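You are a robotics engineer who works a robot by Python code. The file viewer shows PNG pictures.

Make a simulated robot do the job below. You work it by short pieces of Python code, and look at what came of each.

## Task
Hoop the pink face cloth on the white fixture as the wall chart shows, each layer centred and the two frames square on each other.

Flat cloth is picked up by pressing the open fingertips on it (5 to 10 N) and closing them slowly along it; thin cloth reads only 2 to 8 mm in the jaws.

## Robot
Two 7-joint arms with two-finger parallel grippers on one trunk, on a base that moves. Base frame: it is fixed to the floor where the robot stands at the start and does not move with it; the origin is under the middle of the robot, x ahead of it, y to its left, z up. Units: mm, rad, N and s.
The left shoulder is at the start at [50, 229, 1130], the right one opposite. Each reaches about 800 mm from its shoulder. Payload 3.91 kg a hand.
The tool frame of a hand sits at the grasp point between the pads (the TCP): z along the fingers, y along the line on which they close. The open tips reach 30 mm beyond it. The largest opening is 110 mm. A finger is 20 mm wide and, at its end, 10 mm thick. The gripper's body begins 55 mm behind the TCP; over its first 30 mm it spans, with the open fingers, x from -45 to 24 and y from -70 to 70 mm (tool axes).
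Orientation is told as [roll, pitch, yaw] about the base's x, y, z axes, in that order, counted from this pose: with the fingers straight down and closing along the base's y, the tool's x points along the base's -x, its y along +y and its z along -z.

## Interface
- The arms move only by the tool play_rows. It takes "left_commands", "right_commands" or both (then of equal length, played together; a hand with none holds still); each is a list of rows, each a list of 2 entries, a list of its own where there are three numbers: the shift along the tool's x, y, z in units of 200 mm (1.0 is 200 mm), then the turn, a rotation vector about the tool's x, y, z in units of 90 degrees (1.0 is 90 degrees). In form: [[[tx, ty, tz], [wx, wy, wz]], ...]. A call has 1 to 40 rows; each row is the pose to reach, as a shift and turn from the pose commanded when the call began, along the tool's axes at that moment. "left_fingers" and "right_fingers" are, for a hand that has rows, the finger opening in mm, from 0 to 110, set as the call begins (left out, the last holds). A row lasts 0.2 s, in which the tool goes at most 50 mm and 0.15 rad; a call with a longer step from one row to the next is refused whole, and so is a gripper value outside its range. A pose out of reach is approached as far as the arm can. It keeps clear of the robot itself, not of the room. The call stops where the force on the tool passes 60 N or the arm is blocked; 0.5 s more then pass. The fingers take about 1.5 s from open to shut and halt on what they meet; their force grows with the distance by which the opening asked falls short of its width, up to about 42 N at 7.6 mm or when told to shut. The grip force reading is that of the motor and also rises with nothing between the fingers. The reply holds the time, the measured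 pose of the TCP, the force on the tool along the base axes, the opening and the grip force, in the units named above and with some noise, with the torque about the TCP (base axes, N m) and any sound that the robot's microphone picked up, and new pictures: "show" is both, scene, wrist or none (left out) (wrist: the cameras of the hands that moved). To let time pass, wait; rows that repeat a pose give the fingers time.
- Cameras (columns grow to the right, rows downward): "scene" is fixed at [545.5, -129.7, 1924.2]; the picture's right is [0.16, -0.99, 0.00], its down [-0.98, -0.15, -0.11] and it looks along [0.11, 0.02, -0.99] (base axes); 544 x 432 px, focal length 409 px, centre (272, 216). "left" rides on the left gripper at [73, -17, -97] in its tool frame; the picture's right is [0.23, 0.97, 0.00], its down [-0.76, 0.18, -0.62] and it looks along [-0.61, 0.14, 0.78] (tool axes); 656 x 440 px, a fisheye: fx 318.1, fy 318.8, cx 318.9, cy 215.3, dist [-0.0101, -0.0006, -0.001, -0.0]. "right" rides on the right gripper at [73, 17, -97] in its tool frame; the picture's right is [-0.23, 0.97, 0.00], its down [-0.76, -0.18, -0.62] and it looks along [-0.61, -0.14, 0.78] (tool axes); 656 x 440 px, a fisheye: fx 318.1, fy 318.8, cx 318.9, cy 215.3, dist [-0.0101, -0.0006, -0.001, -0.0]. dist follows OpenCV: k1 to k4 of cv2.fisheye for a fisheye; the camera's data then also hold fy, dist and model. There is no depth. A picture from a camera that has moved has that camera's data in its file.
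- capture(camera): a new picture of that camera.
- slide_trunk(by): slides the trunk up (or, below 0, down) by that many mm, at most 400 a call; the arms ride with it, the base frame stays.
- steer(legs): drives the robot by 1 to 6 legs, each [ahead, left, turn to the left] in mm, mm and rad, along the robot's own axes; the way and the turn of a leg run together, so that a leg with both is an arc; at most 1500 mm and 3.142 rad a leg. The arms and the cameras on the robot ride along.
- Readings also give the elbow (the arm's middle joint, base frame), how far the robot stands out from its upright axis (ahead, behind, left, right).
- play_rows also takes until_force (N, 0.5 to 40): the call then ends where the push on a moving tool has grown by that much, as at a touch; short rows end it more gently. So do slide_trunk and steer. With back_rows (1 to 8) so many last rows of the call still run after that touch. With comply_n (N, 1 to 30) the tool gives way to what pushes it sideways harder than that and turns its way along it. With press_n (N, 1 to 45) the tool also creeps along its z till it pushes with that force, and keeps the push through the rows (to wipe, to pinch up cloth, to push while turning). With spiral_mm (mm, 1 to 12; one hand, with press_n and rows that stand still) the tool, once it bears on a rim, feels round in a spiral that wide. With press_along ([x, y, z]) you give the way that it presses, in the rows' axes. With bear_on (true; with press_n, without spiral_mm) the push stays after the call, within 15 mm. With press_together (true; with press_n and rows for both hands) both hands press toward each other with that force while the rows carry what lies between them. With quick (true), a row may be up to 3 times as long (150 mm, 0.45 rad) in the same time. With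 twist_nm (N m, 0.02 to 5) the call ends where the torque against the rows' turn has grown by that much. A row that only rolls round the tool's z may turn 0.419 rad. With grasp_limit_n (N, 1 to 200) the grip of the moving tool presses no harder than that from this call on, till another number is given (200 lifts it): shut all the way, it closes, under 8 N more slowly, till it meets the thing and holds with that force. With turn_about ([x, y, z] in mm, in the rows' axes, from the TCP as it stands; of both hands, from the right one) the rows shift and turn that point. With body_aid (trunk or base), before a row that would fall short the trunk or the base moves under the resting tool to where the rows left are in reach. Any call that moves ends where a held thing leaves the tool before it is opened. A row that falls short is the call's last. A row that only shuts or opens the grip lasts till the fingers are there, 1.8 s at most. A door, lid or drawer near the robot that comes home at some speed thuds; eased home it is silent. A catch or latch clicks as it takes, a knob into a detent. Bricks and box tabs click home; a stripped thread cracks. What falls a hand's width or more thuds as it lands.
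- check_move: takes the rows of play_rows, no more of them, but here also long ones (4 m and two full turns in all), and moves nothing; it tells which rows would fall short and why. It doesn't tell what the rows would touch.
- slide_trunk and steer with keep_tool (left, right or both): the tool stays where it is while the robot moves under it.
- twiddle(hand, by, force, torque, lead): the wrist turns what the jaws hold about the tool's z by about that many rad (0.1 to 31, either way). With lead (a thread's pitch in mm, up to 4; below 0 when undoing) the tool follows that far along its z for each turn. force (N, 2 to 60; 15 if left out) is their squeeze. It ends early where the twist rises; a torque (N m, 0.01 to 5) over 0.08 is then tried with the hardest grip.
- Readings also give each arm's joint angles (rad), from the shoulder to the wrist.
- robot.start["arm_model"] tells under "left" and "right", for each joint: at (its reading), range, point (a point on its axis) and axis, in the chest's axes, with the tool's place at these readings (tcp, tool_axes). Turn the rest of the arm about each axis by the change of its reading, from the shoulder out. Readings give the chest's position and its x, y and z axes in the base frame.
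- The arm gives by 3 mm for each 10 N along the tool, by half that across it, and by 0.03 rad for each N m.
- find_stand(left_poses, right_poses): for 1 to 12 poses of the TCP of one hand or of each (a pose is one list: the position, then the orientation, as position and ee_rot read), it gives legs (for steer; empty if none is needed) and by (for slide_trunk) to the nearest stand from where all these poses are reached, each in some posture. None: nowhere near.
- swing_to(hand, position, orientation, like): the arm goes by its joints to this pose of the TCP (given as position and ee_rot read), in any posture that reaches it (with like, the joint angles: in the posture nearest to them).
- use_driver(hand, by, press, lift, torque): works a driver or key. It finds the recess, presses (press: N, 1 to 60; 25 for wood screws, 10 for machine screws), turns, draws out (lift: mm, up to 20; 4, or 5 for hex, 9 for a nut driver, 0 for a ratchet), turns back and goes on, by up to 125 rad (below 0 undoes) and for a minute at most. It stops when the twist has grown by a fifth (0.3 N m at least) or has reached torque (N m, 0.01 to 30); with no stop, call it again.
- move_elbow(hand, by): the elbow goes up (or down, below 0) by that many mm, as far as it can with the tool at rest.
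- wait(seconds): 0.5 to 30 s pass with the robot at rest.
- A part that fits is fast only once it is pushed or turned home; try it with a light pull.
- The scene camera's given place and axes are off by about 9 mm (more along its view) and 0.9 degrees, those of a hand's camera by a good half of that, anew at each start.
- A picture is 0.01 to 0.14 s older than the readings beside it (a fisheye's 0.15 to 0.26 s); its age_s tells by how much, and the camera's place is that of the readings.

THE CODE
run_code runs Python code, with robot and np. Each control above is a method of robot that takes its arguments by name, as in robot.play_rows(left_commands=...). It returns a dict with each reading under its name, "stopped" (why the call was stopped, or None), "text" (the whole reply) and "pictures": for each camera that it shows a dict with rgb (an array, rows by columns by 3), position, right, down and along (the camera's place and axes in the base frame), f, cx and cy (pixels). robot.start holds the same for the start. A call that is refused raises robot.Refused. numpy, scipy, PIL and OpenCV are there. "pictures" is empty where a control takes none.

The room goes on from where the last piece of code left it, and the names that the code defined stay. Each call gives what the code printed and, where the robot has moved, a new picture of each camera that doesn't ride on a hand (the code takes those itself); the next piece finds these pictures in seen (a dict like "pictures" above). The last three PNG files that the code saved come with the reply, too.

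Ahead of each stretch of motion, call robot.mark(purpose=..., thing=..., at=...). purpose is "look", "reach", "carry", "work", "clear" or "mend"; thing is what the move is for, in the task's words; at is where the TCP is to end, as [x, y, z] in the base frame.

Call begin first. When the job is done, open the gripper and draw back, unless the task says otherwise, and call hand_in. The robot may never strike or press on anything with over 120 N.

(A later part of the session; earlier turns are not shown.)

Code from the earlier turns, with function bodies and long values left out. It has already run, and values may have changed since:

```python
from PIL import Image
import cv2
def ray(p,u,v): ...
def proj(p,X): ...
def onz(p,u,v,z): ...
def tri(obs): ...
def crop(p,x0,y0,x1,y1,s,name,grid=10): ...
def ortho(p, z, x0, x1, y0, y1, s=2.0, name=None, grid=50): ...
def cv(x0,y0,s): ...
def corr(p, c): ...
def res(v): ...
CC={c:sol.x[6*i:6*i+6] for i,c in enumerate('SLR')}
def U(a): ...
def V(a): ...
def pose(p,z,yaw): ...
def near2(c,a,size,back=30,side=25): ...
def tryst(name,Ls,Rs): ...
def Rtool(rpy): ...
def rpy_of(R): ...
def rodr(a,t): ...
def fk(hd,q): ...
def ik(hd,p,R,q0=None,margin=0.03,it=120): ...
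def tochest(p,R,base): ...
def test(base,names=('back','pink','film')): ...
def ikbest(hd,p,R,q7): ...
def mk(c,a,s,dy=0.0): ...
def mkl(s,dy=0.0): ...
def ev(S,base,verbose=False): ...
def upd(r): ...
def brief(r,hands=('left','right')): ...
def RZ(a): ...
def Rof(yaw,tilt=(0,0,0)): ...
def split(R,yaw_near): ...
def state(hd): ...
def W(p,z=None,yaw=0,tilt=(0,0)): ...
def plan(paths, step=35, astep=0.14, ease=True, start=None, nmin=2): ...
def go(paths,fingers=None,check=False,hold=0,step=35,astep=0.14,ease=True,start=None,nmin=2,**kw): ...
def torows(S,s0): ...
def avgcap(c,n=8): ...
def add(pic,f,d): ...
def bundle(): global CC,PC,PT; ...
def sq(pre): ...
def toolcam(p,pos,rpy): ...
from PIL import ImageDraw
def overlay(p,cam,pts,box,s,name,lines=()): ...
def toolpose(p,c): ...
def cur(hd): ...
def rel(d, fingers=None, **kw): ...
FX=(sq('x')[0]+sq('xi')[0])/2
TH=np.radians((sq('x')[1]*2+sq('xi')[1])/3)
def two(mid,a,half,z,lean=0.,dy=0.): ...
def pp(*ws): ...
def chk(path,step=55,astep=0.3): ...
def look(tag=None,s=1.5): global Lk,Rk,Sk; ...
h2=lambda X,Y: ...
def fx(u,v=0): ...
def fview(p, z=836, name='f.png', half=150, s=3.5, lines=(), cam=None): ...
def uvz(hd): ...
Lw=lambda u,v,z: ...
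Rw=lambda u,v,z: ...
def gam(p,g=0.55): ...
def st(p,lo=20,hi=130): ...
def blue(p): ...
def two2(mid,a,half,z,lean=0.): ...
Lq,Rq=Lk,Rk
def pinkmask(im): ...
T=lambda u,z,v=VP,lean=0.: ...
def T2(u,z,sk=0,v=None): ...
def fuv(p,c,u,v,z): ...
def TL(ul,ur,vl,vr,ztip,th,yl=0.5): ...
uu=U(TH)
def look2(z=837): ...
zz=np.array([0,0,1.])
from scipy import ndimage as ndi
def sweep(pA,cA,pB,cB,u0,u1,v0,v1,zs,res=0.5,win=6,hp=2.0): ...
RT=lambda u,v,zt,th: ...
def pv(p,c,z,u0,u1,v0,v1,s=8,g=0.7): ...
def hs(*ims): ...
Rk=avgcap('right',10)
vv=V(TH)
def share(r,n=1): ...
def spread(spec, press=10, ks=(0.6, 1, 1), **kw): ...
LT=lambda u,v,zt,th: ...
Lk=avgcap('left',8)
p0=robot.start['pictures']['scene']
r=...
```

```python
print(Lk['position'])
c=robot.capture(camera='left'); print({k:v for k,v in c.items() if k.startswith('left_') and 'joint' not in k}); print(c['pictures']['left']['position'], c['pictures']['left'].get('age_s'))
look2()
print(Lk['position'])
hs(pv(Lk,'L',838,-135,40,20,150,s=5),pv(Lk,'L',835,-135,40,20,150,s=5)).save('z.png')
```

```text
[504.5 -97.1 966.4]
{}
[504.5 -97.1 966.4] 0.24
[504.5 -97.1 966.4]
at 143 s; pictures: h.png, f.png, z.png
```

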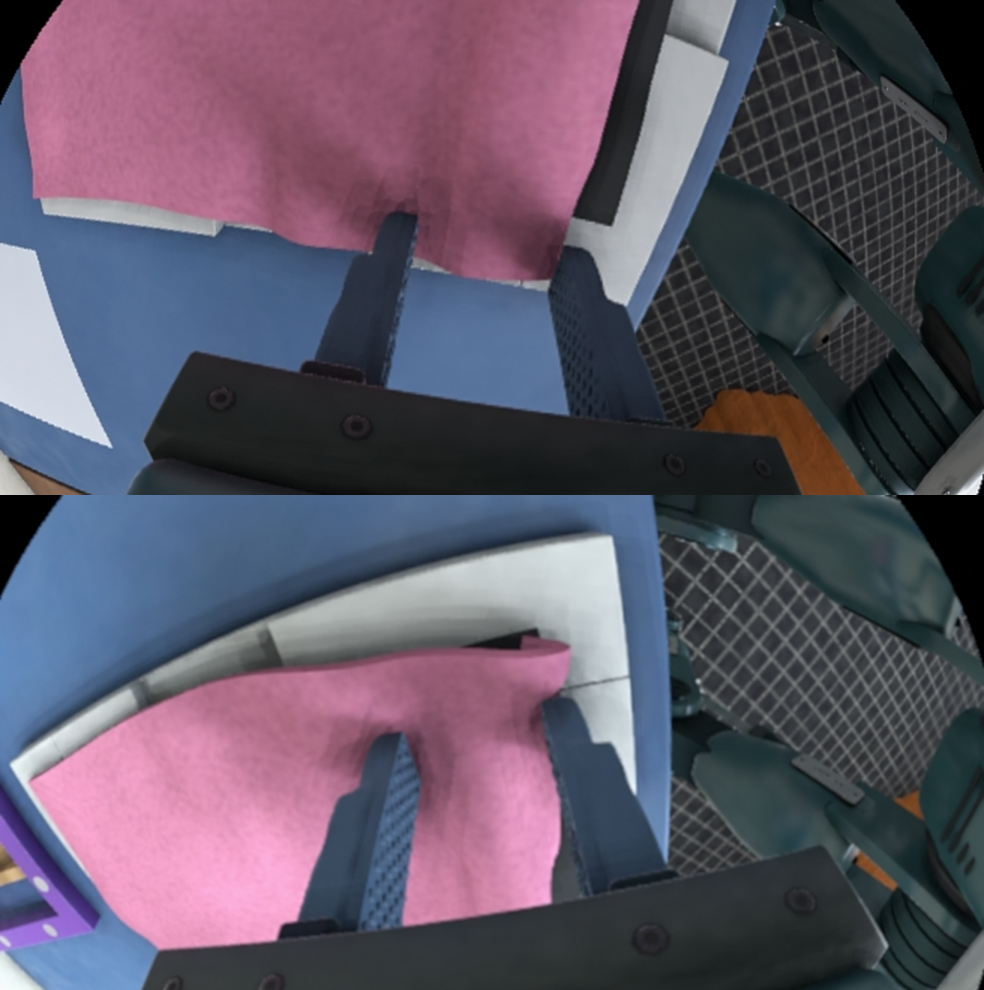

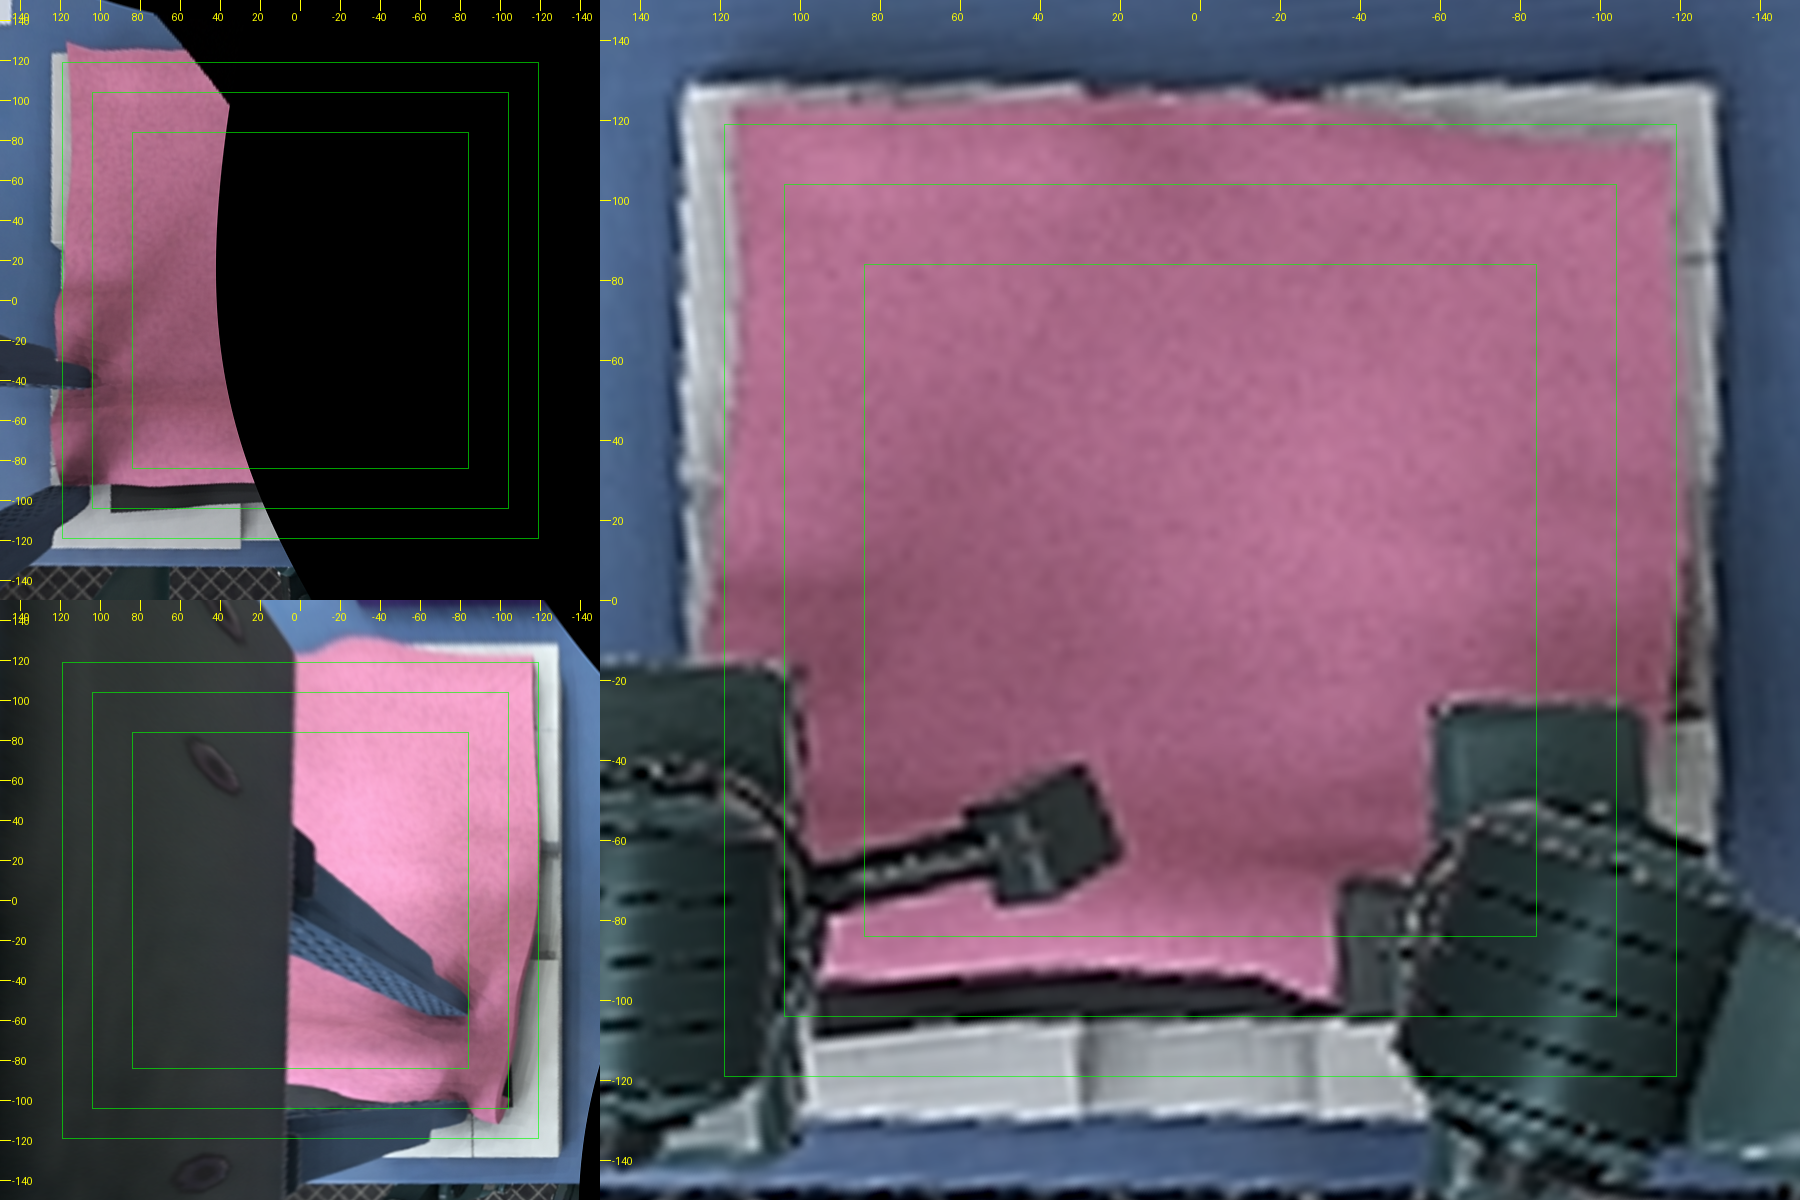

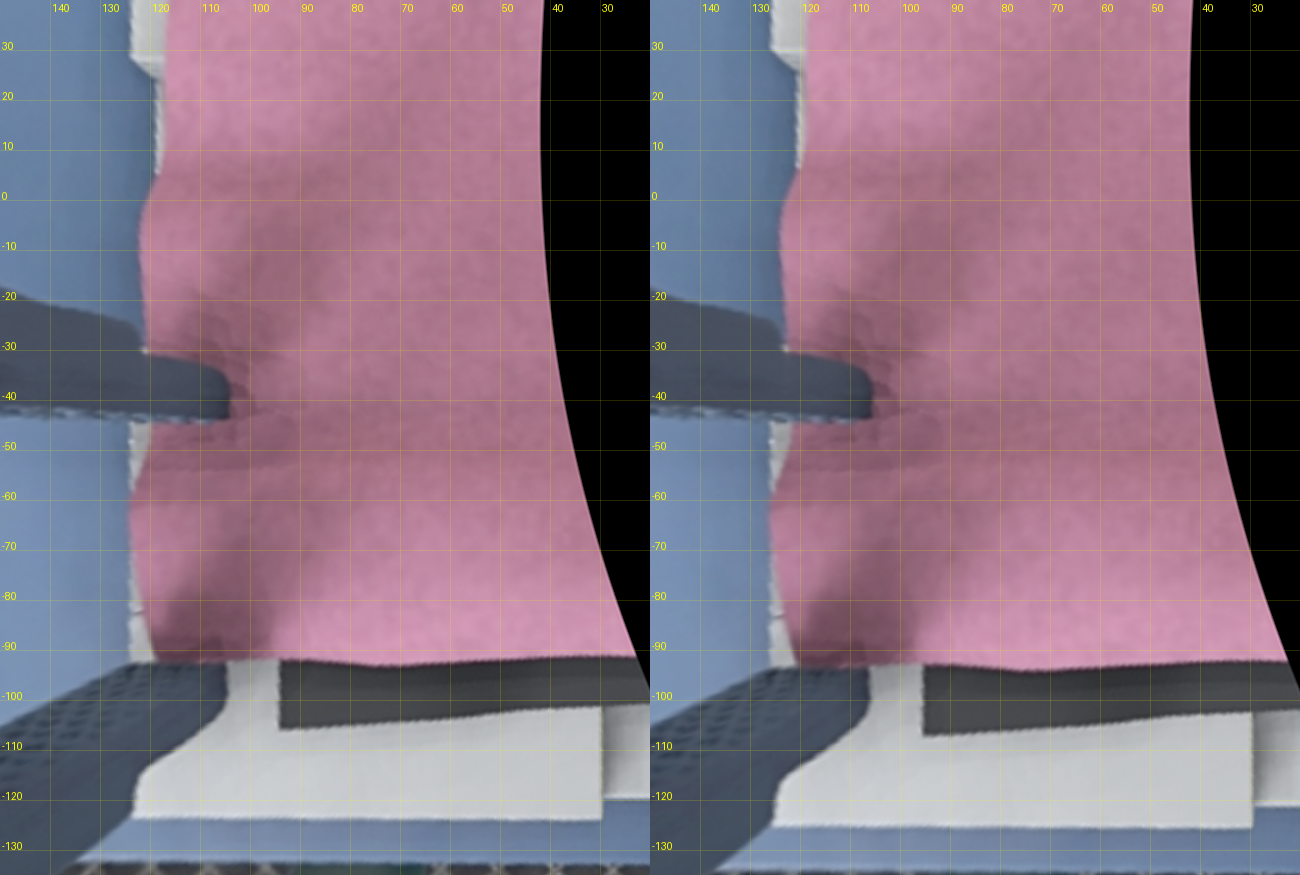

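```python
names=['L7','R7','Lp','Rp','La','Ra','Lq','Rq','L6']
I=Image.new('RGB',(656*3,440*3))
for i,n in enumerate(names):
    im=Image.fromarray(globals()[n]['rgb']); ImageDraw.Draw(im).text((5,5),n+' '+str(np.round(globals()[n]['position'])),fill=(255,255,0)); I.paste(im,(656*(i%3),440*(i//3)))
I.save('z.png')
```

```text
at 143 s; pictures: z.png
```

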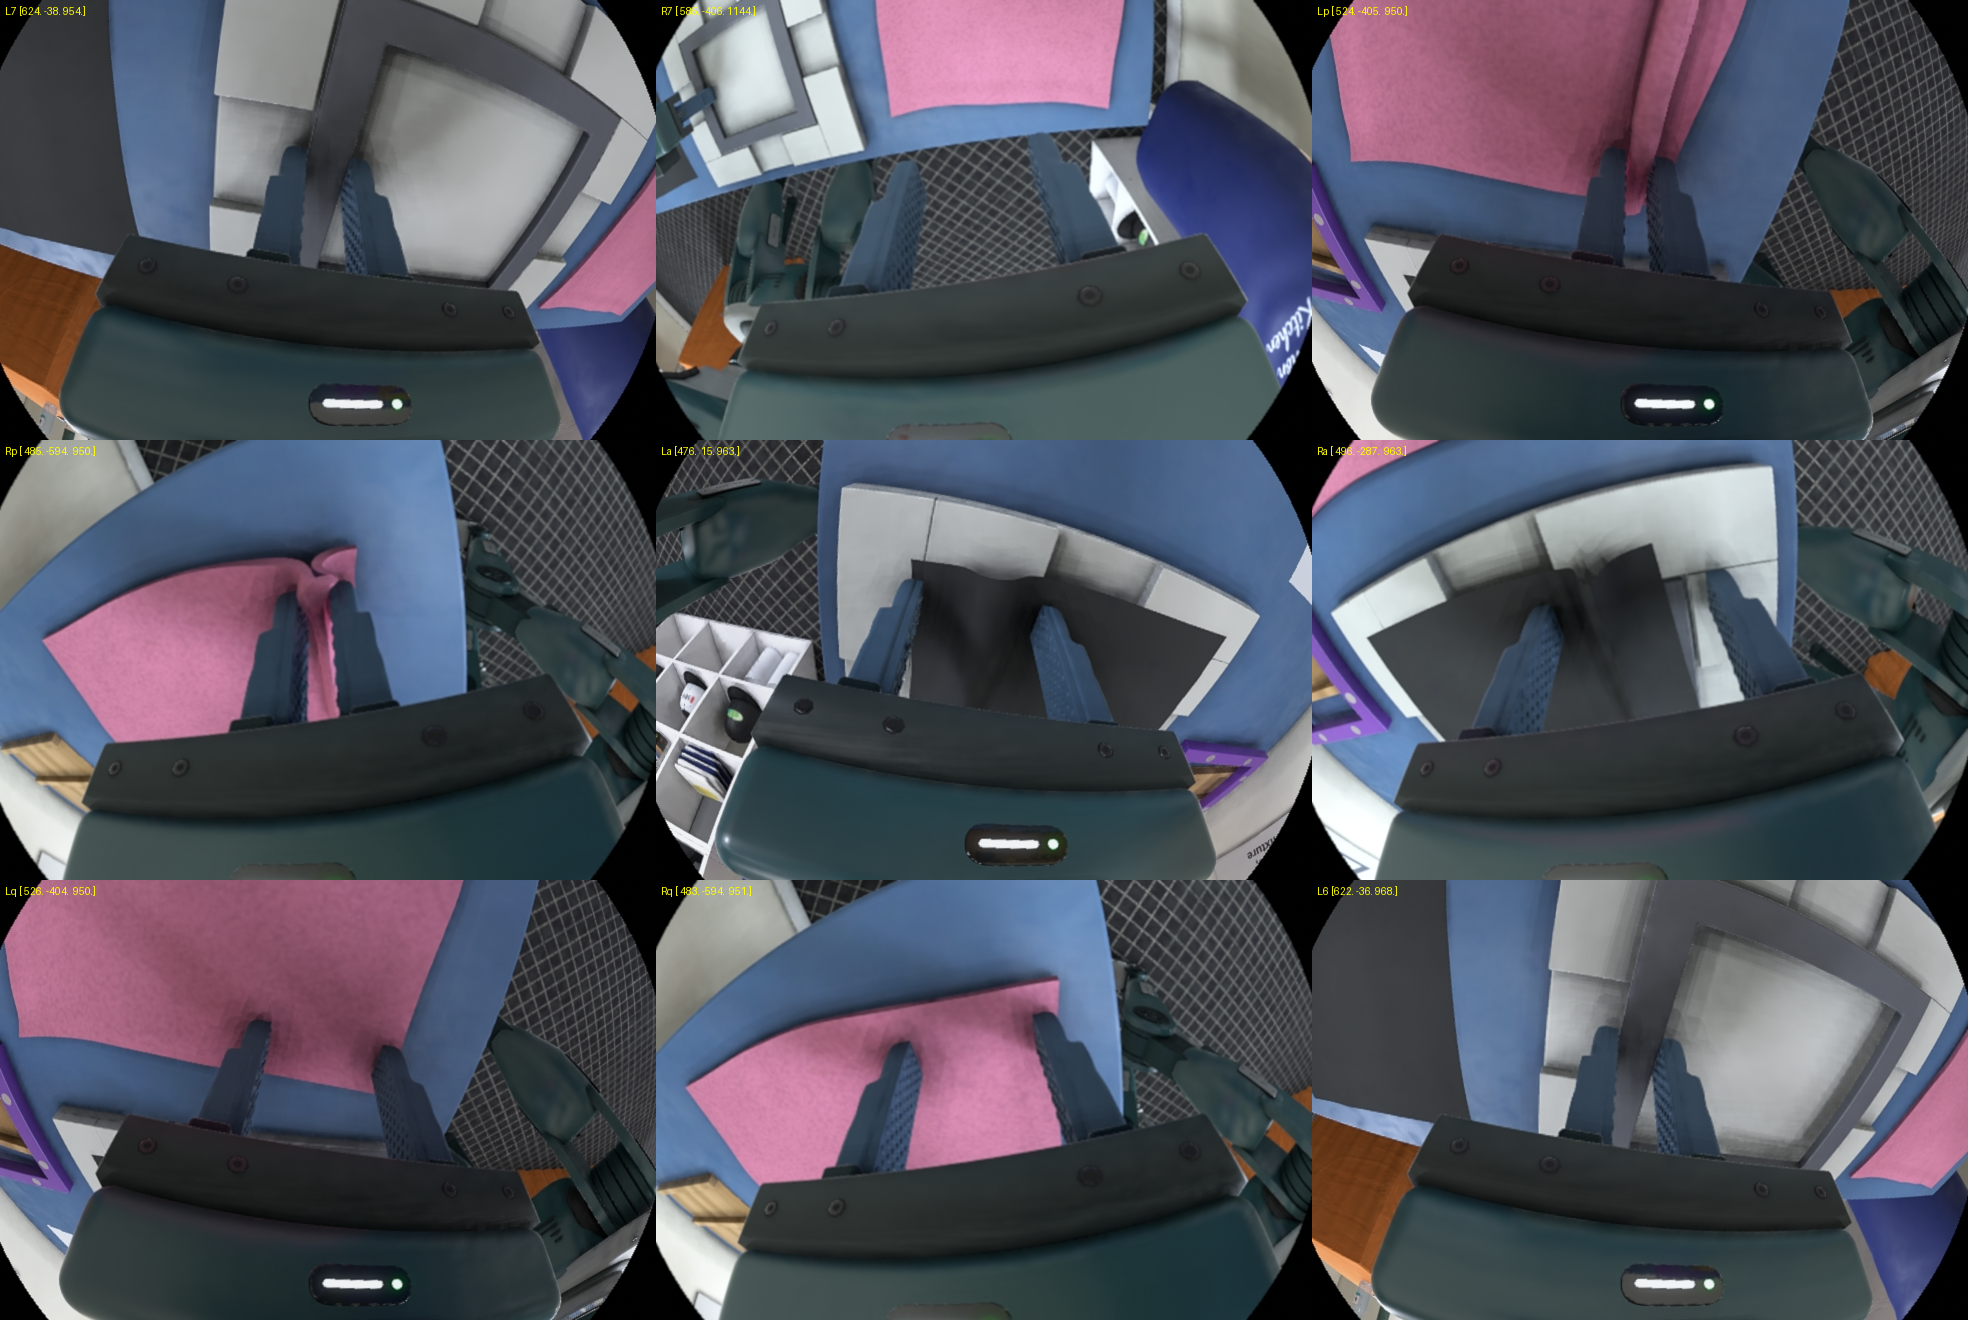

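```python
def planimg(p,c,z,o,a,u0,u1,v0,v1,res=0.5):
    us=np.arange(u1,u0,-res); vs=np.arange(v1,v0,-res); A,B=np.meshgrid(us,vs,indexing='ij')
    X=np.array(o)[:2]+A[...,None]*U(a)[:2]+B[...,None]*V(a)[:2]
    uv=proj(corr(p,CC[c]),np.dstack([X,np.full_like(A,z)])).astype(np.float32)
    return us,vs,cv2.remap(p['rgb'],uv[...,0],uv[...,1],cv2.INTER_CUBIC)
def hpf(I,res=0.5):
    g=np.log(I.astype(np.float32).sum(2)+10); h=ndi.gaussian_filter(g,0.6/res)-ndi.gaussian_filter(g,2.5/res)
    m=(I[...,0].astype(int)-I[...,1]>25); m=ndi.binary_erosion(m,iterations=int(3/res)); h=np.clip(h,-0.02,0.02)*m
    return h.astype(np.float32),m
uq,vq,Iq=planimg(Lq,'L',824.5,(588,-430),np.radians(-1.5),-135,135,-10,135)
un,vn,In=planimg(Lk,'L',836,FX,TH,-135,135,-10,135)
hq,mq=hpf(Iq); hn,mn=hpf(In)
hs(Image.fromarray(Iq),Image.fromarray(np.clip(128+hq*6000,0,255).astype(np.uint8)).convert('RGB'),Image.fromarray(In),Image.fromarray(np.clip(128+hn*6000,0,255).astype(np.uint8)).convert('RGB')).resize((290*4*3//2,540*3//2)).save('z.png')
for v in (100,80,58):
  print('v',v)
  for u in range(110,-90,-12):
    i=int((135-u)/.5); j=int((135-v)/.5); w=16; T_=hn[i-w:i+w,j-24:j+24]
    if mn[i-w:i+w,j-24:j+24].mean()<0.7: continue
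    R_=cv2.matchTemplate(hq,T_,cv2.TM_CCOEFF_NORMED); k=np.unravel_index(R_.argmax(),R_.shape)
    print('  u %d -> %.1f %.1f  (du %.1f) ncc %.2f'%(u,uq[k[0]+w],vq[k[1]+24],uq[k[0]+w]-u,R_.max()))
```

```text
v 100
  u 110 -> 102.0 100.5  (du -8.0) ncc 0.86
  u 98 -> 90.0 99.5  (du -8.0) ncc 0.76
  u 86 -> 78.0 99.0  (du -8.0) ncc 0.82
  u 74 -> 66.0 98.5  (du -8.0) ncc 0.79
  u 62 -> 54.0 97.5  (du -8.0) ncc 0.83
  u 50 -> 42.0 97.0  (du -8.0) ncc 0.90
  u 38 -> 29.5 96.5  (du -8.5) ncc 0.91
  u 26 -> 18.0 96.0  (du -8.0) ncc 0.86
  u 14 -> 6.0 96.5  (du -8.0) ncc 0.75
  u 2 -> -7.5 94.5  (du -9.5) ncc 0.53
  u -10 -> -19.5 94.5  (du -9.5) ncc 0.63
  u -22 -> -31.0 82.0  (du -9.0) ncc 0.47
  u -34 -> -43.0 82.0  (du -9.0) ncc 0.48
  u -46 -> -54.5 83.5  (du -8.5) ncc 0.52
  u -58 -> -66.0 85.0  (du -8.0) ncc 0.46
  u -70 -> -115.5 71.5  (du -45.5) ncc 0.47
  u -82 -> -52.0 117.0  (du 30.0) ncc 0.44
v 80
  u 110 -> 103.0 81.0  (du -7.0) ncc 0.91
  u 98 -> 91.0 80.0  (du -7.0) ncc 0.90
  u 86 -> 78.5 79.0  (du -7.5) ncc 0.90
  u 74 -> 66.5 78.5  (du -7.5) ncc 0.92
  u 62 -> 54.5 78.0  (du -7.5) ncc 0.90
  u 50 -> 42.5 77.0  (du -7.5) ncc 0.90
  u 38 -> 30.5 76.5  (du -7.5) ncc 0.88
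  u 26 -> 18.5 76.0  (du -7.5) ncc 0.82
  u 14 -> 6.5 76.0  (du -7.5) ncc 0.69
  u 2 -> -6.5 75.0  (du -8.5) ncc 0.62
  u -10 -> -18.0 74.5  (du -8.0) ncc 0.70
  u -22 -> -79.0 69.5  (du -57.0) ncc 0.47
  u -34 -> -22.5 23.0  (du 11.5) ncc 0.53
  u -46 -> -56.0 74.5  (du -10.0) ncc 0.40
  u -58 -> -104.5 97.5  (du -46.5) ncc 0.47
  u -70 -> -80.5 71.5  (du -10.5) ncc 0.73
  u -82 -> -91.5 71.5  (du -9.5) ncc 0.55
v 58
  u 110 -> 103.5 58.5  (du -6.5) ncc 0.61
  u 98 -> 91.5 58.0  (du -6.5) ncc 0.85
  u 86 -> 79.5 57.5  (du -6.5) ncc 0.91
  u 74 -> 67.5 56.5  (du -6.5) ncc 0.89
  u 62 -> 55.5 56.0  (du -6.5) ncc 0.89
  u 50 -> 44.0 55.5  (du -6.0) ncc 0.77
  u 38 -> 32.5 55.0  (du -5.5) ncc 0.58
  u 26 -> 33.5 121.0  (du 7.5) ncc 0.51
  u 14 -> 8.0 54.0  (du -6.0) ncc 0.58
  u 2 -> -4.0 54.0  (du -6.0) ncc 0.59
  u -10 -> -16.5 53.0  (du -6.5) ncc 0.65
  u -22 -> -29.0 52.5  (du -7.0) ncc 0.76
  u -34 -> -41.5 52.5  (du -7.5) ncc 0.71
  u -46 -> -115.5 99.5  (du -69.5) ncc 0.60
  u -58 -> -69.5 51.0  (du -11.5) ncc 0.50
  u -70 -> -81.0 50.5  (du -11.0) ncc 0.64
  u -82 -> 122.5 60.5  (du 204.5) ncc 0.51
at 143 s; pictures: z.png
```

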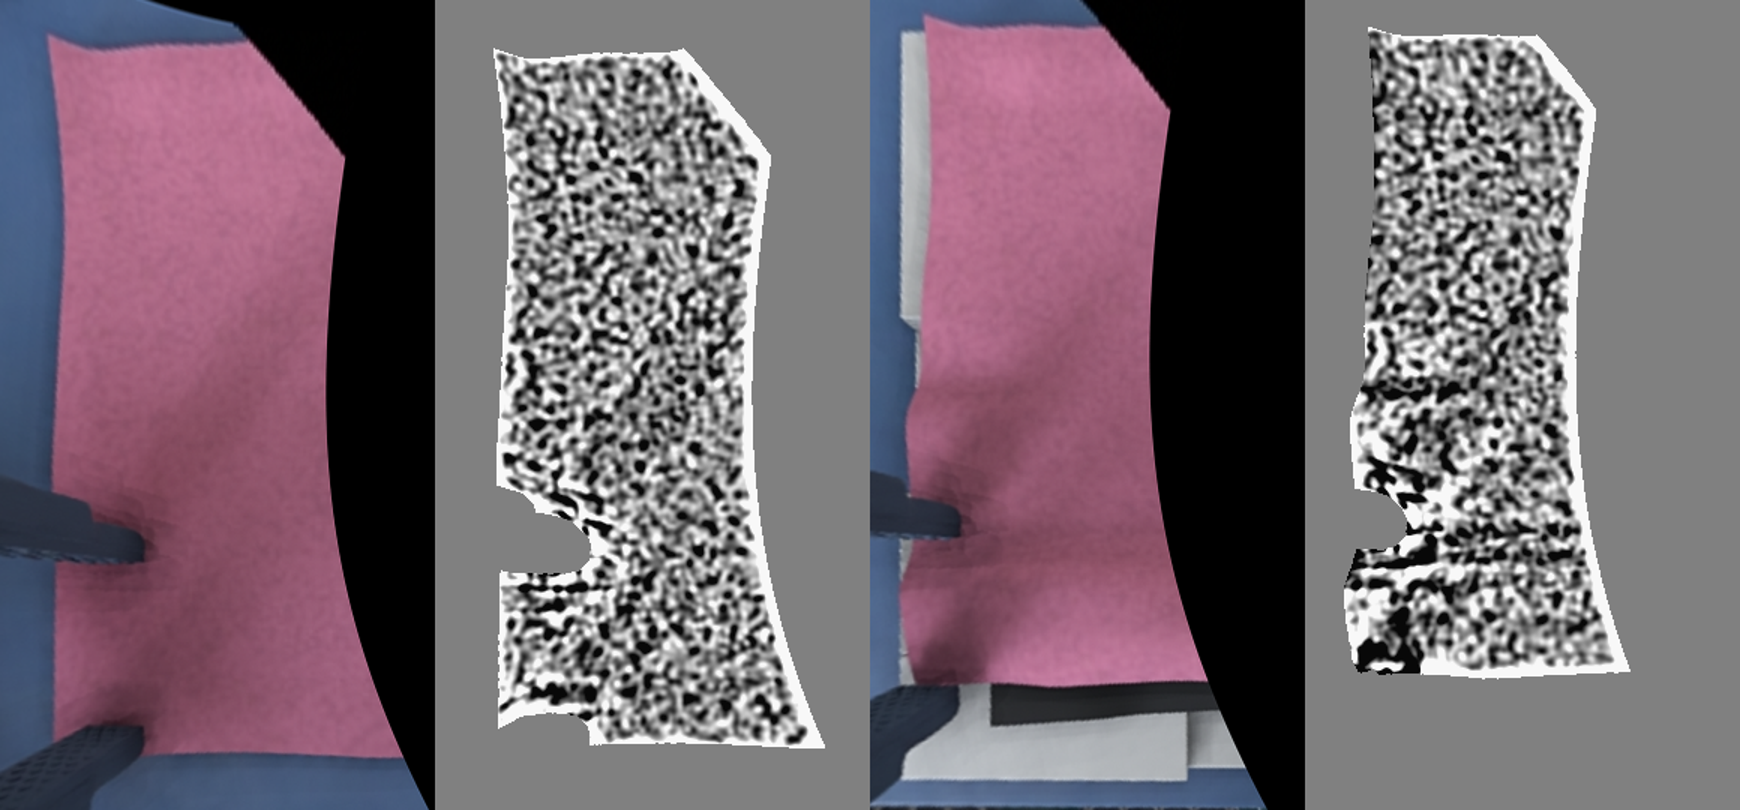

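```python
uq2,vq2,Iq2=planimg(Rq,'R',824.5,(588,-430),np.radians(-1.5),-135,135,-135,10)
hq2,mq2=hpf(Iq2)
def matc(p,c,z,vs_,us_,side,w=14,wv=20):
    v0,v1=(-10,135) if side=='L' else (-135,10)
    un,vn,In=planimg(p,c,z,FX,TH,-135,135,v0,v1); hn,mn=hpf(In)
    H,uq_,vq_=(hq,uq,vq) if side=='L' else (hq2,uq2,vq2)
    for v in vs_:
        out=[]
        for u in us_:
            i=int((135-u)/.5); j=int((v1-v)/.5); T_=hn[i-w:i+w,j-wv:j+wv]
            if T_.shape!=(2*w,2*wv) or mn[i-w:i+w,j-wv:j+wv].mean()<0.6: continue
            R_=cv2.matchTemplate(H,T_,cv2.TM_CCOEFF_NORMED)
            A,B=np.meshgrid(uq_[w:w+R_.shape[0]],vq_[wv:wv+R_.shape[1]],indexing='ij'); R_[(abs(A-u)>40)|(abs(B-v)>22)]=-1
            k=np.unravel_index(R_.argmax(),R_.shape)
            if R_.max()>0.45: out.append('%d>%.0f,%.0f(%.2f)'%(u,A[k],B[k],R_.max()))
        print('v',v,' '.join(out))
    return In,hn
In,hn=matc(Rk,'R',841,(-20,-35,-50,-65,-90),list(range(100,-60,-30))+list(range(-62,-106,-7)),'R')
g=lambda h:Image.fromarray(np.clip(128+h*6000,0,255).astype(np.uint8)).convert('RGB')
hs(Image.fromarray(Iq2),g(hq2),Image.fromarray(In),g(hn)).resize((290*4*3//2,540*3//2)).save('z.png')
```

```text
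v -20 100>98,-22(0.47) 70>54,-38(0.50) -62>-102,-42(0.49)
v -35 100>99,-36(0.90) 70>69,-38(0.91) 40>40,-38(0.53) 10>-24,-55(1.00) -50>-26,-55(1.00) -62>-23,-53(0.65) -69>-30,-55(0.47) -76>-102,-54(0.65) -83>-108,-54(0.47) -90>-56,-52(0.48)
v -50 100>99,-52(0.93) 70>70,-53(0.92) 40>40,-53(0.89) 10>-26,-50(1.00) -62>-31,-72(0.74) -69>-32,-59(0.81) -76>-38,-70(0.86) -83>-122,-62(0.55) -90>-122,-60(1.00)
v -65 100>100,-67(0.92) 70>70,-68(0.95) 40>40,-69(0.96) 10>-26,-50(0.97) -20>-29,-66(1.00) -69>-33,-78(0.99) -76>-41,-77(0.96) -83>-120,-58(0.87) -90>-121,-60(0.95)
v -90 100>102,-92(0.95) 70>72,-93(0.94) 40>41,-94(0.93) 10>10,-96(0.89) -20>-34,-72(0.66) -50>-34,-72(0.85) -62>-28,-75(1.00) -69>-32,-76(0.69) -76>-40,-74(0.49) -83>-86,-102(0.47) -90>-94,-98(0.46) -97>-118,-95(0.80)
at 143 s; pictures: z.png
```

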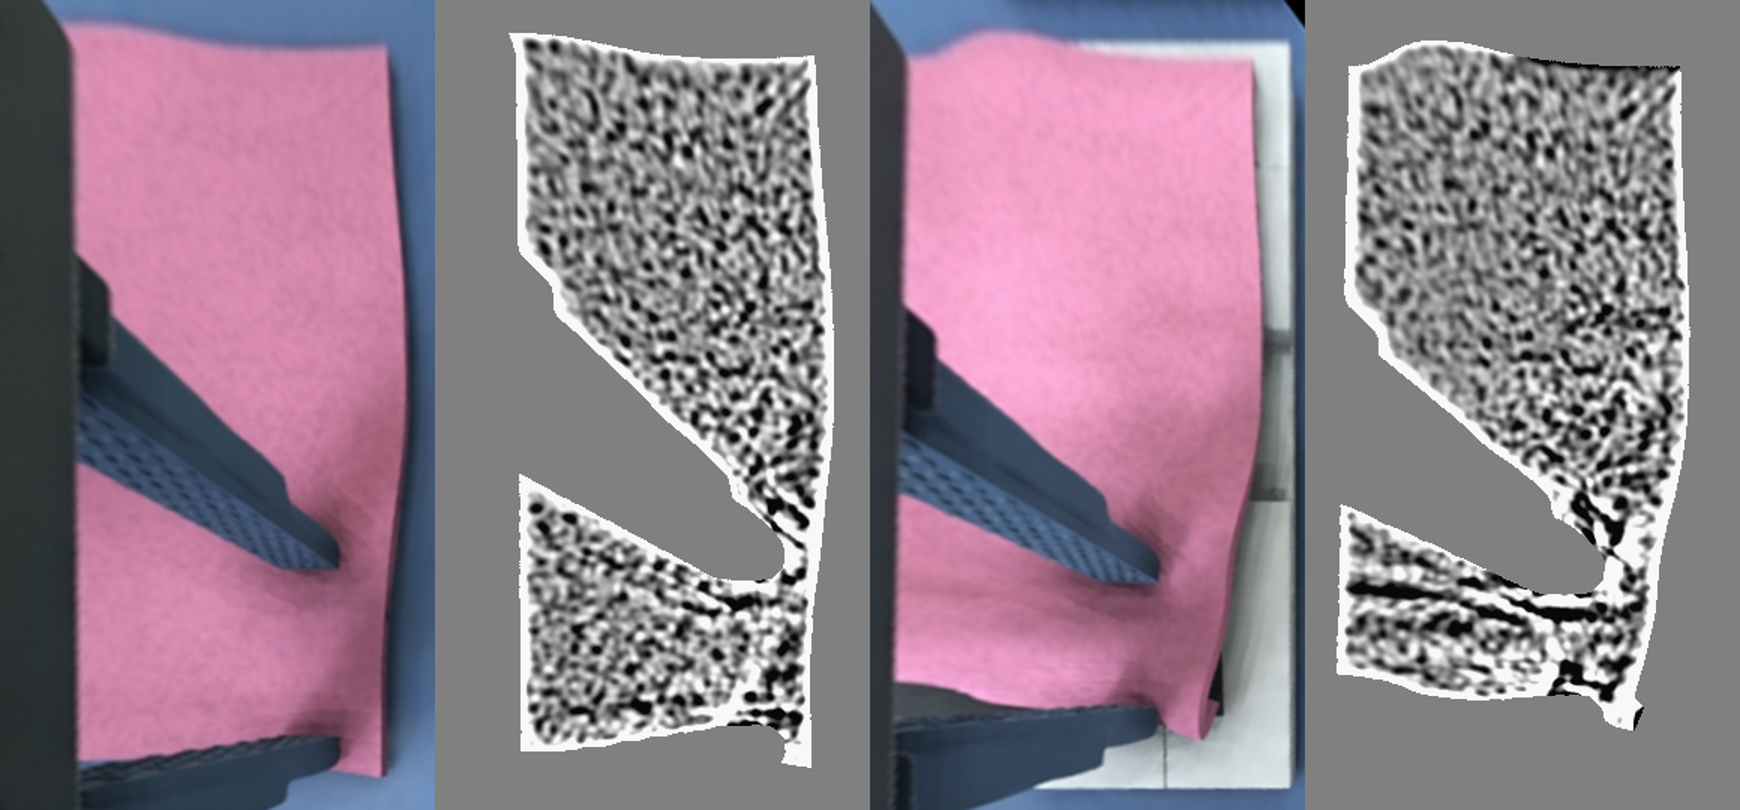

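```python
robot.mark(purpose='mend',thing='pink face cloth',at=[float(x) for x in LT(-54,113,841,0.03)[:3]])
rows=[np.r_[uu*15*k+zz*0.5*min(1,3*k),vv*0.03*min(1,3*k)] for k in np.linspace(0.1,1,11)]
r=rel({'left':rows},fingers={'left':0},grasp_limit_n=6)
share(r)
r=robot.wait(seconds=0.5); upd(r); share(r); print(r['left_opening'])
look2()
hs(pv(Lk,'L',838,-135,40,20,150,s=5),pv(Rk,'R',836,-135,-10,-135,-30,s=7)).save('z.png')
```

```text
t 146.1 stopped None
  left [497.7, -22.6, 871.3] [0.033, 0.004, 1.638] F [-0.5, 0.2, 2.1] T [-0.02, -0.01, -0.01] open 9.9 gf 7.5 q [ 1.06  0.82 -1.53  2.12 -2.    1.47  0.  ] el [469.1, 277.0, 1100.6]
left [-53.6 114.2 870.7] tilt 0.034 Fu -0.5 Fz 2.1  cop u 12.1 v -13.1 (tips ±10) far share 1.11
right [-78.9 -77.4 870.5] tilt 0.017 Fu 0.5 Fz 9.0  cop u 13.0 v -0.2 (tips ±25) far share 0.76
left [-53.6 113.7 870.3] tilt 0.033 Fu -0.3 Fz 2.7  cop u 11.5 v 8.9 (tips ±10) far share 1.08
right [-78.9 -77.4 870.4] tilt 0.017 Fu 0.2 Fz 8.9  cop u 14.3 v -3.0 (tips ±25) far share 0.79
9.9
at 147 s; pictures: scene, h.png, f.png, z.png
```

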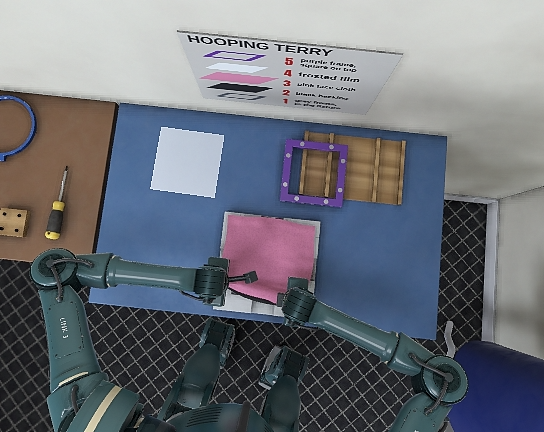

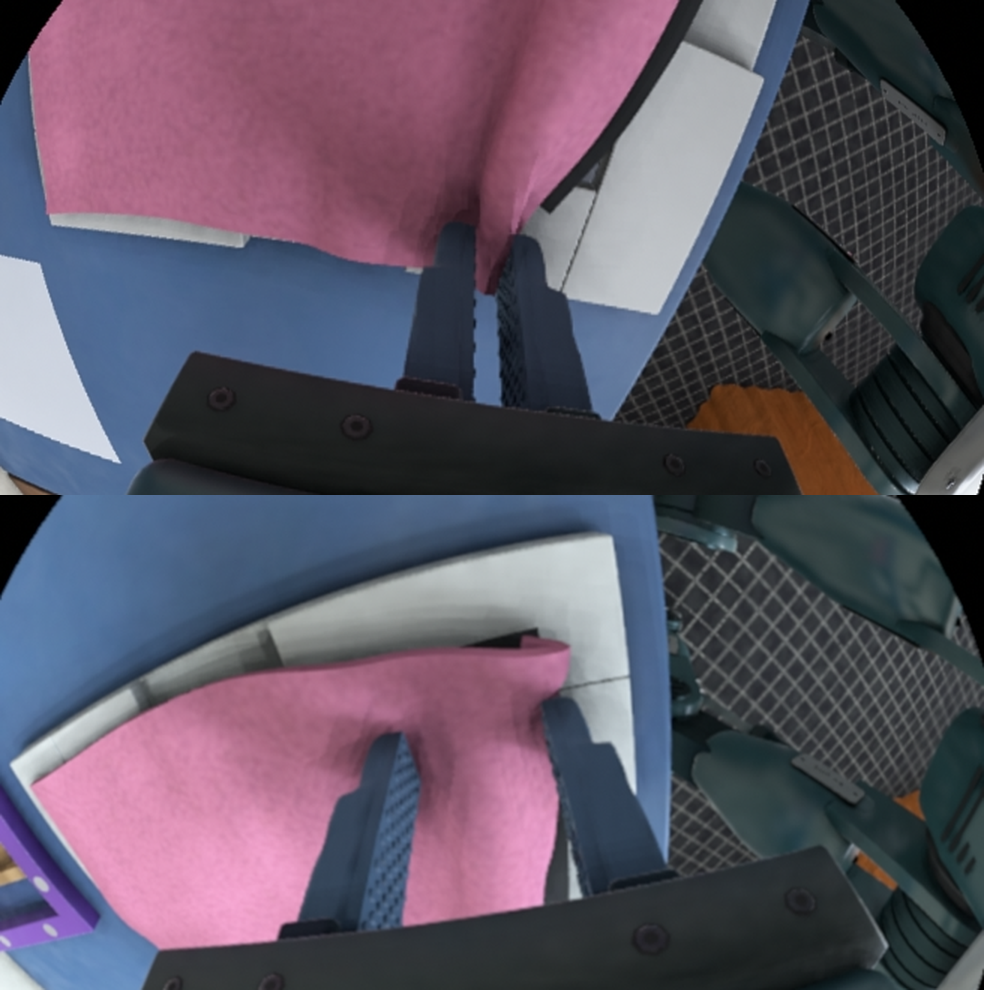

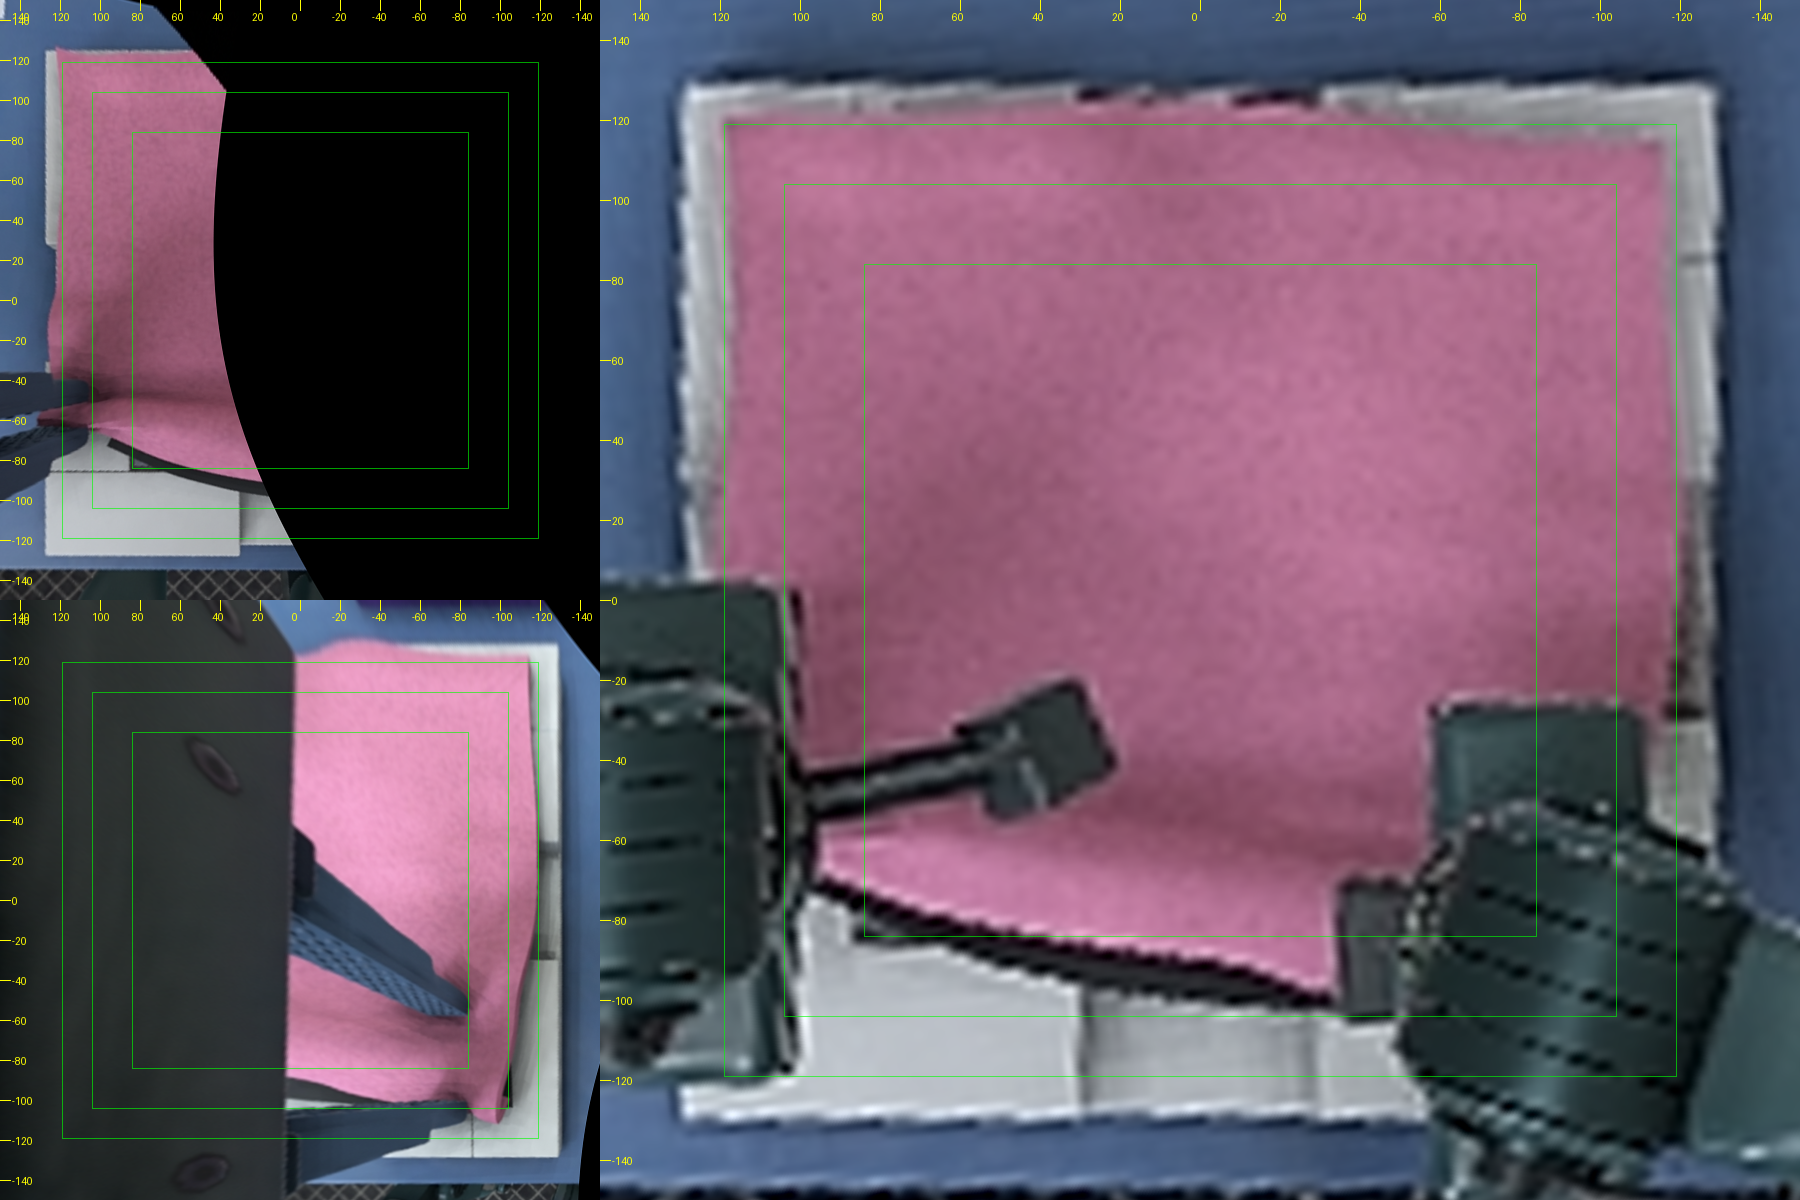

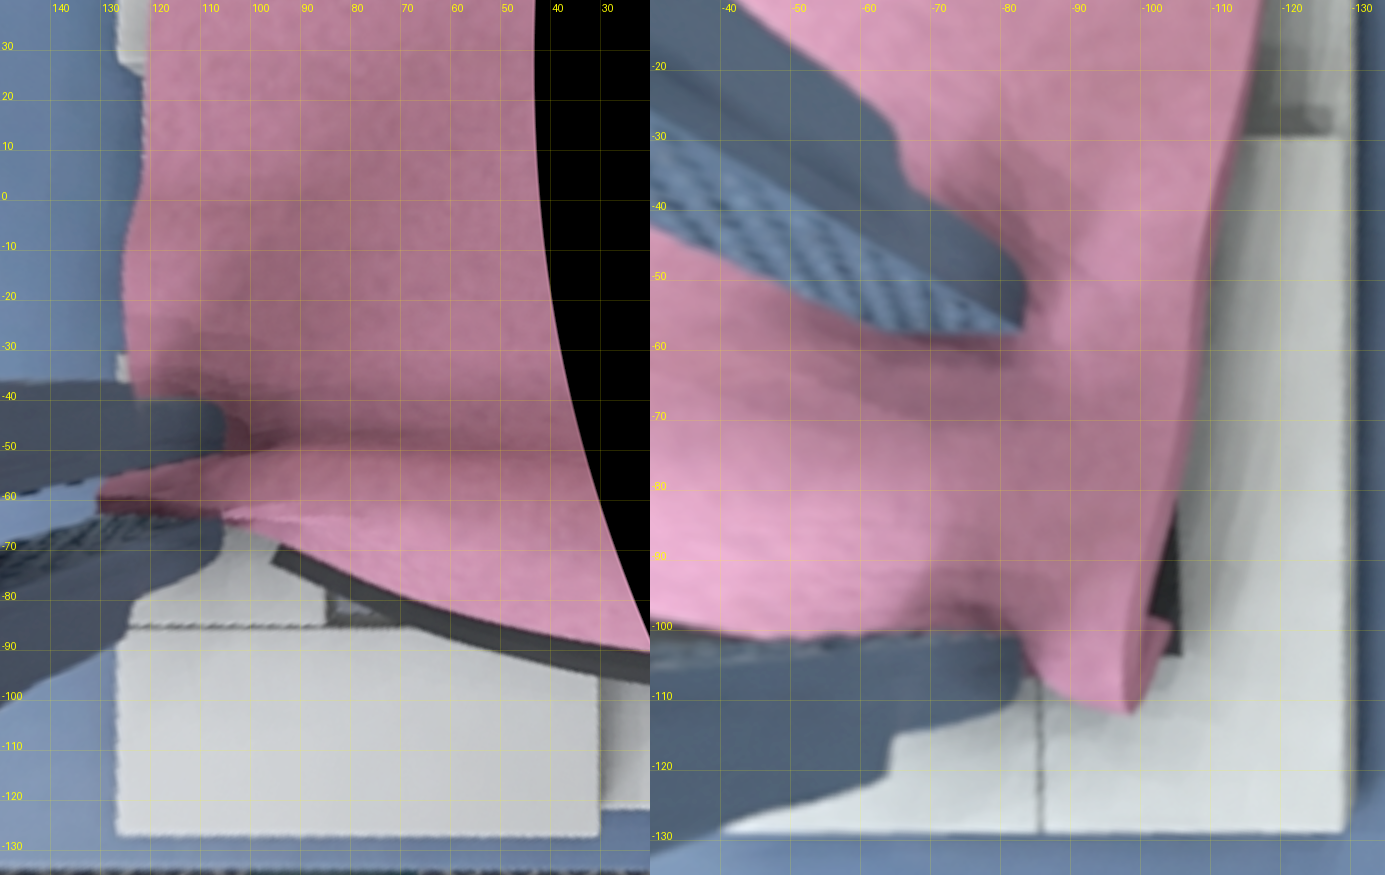

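```python
L1=Lk
robot.mark(purpose='mend',thing='pink face cloth',at=[float(x) for x in LT(-54,111,872,0.2)[:3]])
r=go({'left':[LT(-54,111,872,0.2)]},step=9,astep=0.08)
r=robot.wait(seconds=0.5); upd(r); brief(r)
look2()
hs(pv(L1,'L',838,-135,40,20,150,s=5),pv(Lk,'L',838,-135,40,20,150,s=5)).save('z.png')
```

```text
t 148.3 stopped None
  left [502.5, -25.0, 902.8] [0.201, 0.002, 1.632] F [-0.3, -1.1, 0.4] T [0.0, -0.01, -0.02] open 6.2 gf 18.5 q [ 1.12  0.81 -1.45  2.04 -1.74  1.54 -0.1 ] el [474.6, 270.4, 1113.1]
t 148.8 stopped None
  left [502.9, -23.8, 901.6] [0.203, -0.005, 1.633] F [-0.4, -2.5, -0.2] T [-0.06, -0.02, 0.0] open 6.9 gf 8.4 q [ 1.12  0.81 -1.46  2.04 -1.74  1.54 -0.1 ] el [476.0, 268.0, 1111.9]
  right [484.5, -215.8, 870.9] [0.017, -0.001, 1.634] F [1.0, 0.8, 8.3] T [-0.03, -0.11, -0.03] open 40.1 gf 0.1 q [ 1.27  0.38 -1.73  1.85 -1.9   1.4   2.83] el [398.4, -495.6, 1117.7]
  left_mean force [-0.34, -1.34, -0.21]
  right_mean force [0.36, 0.13, 8.71]
at 149 s; pictures: scene, h.png, f.png, z.png
```

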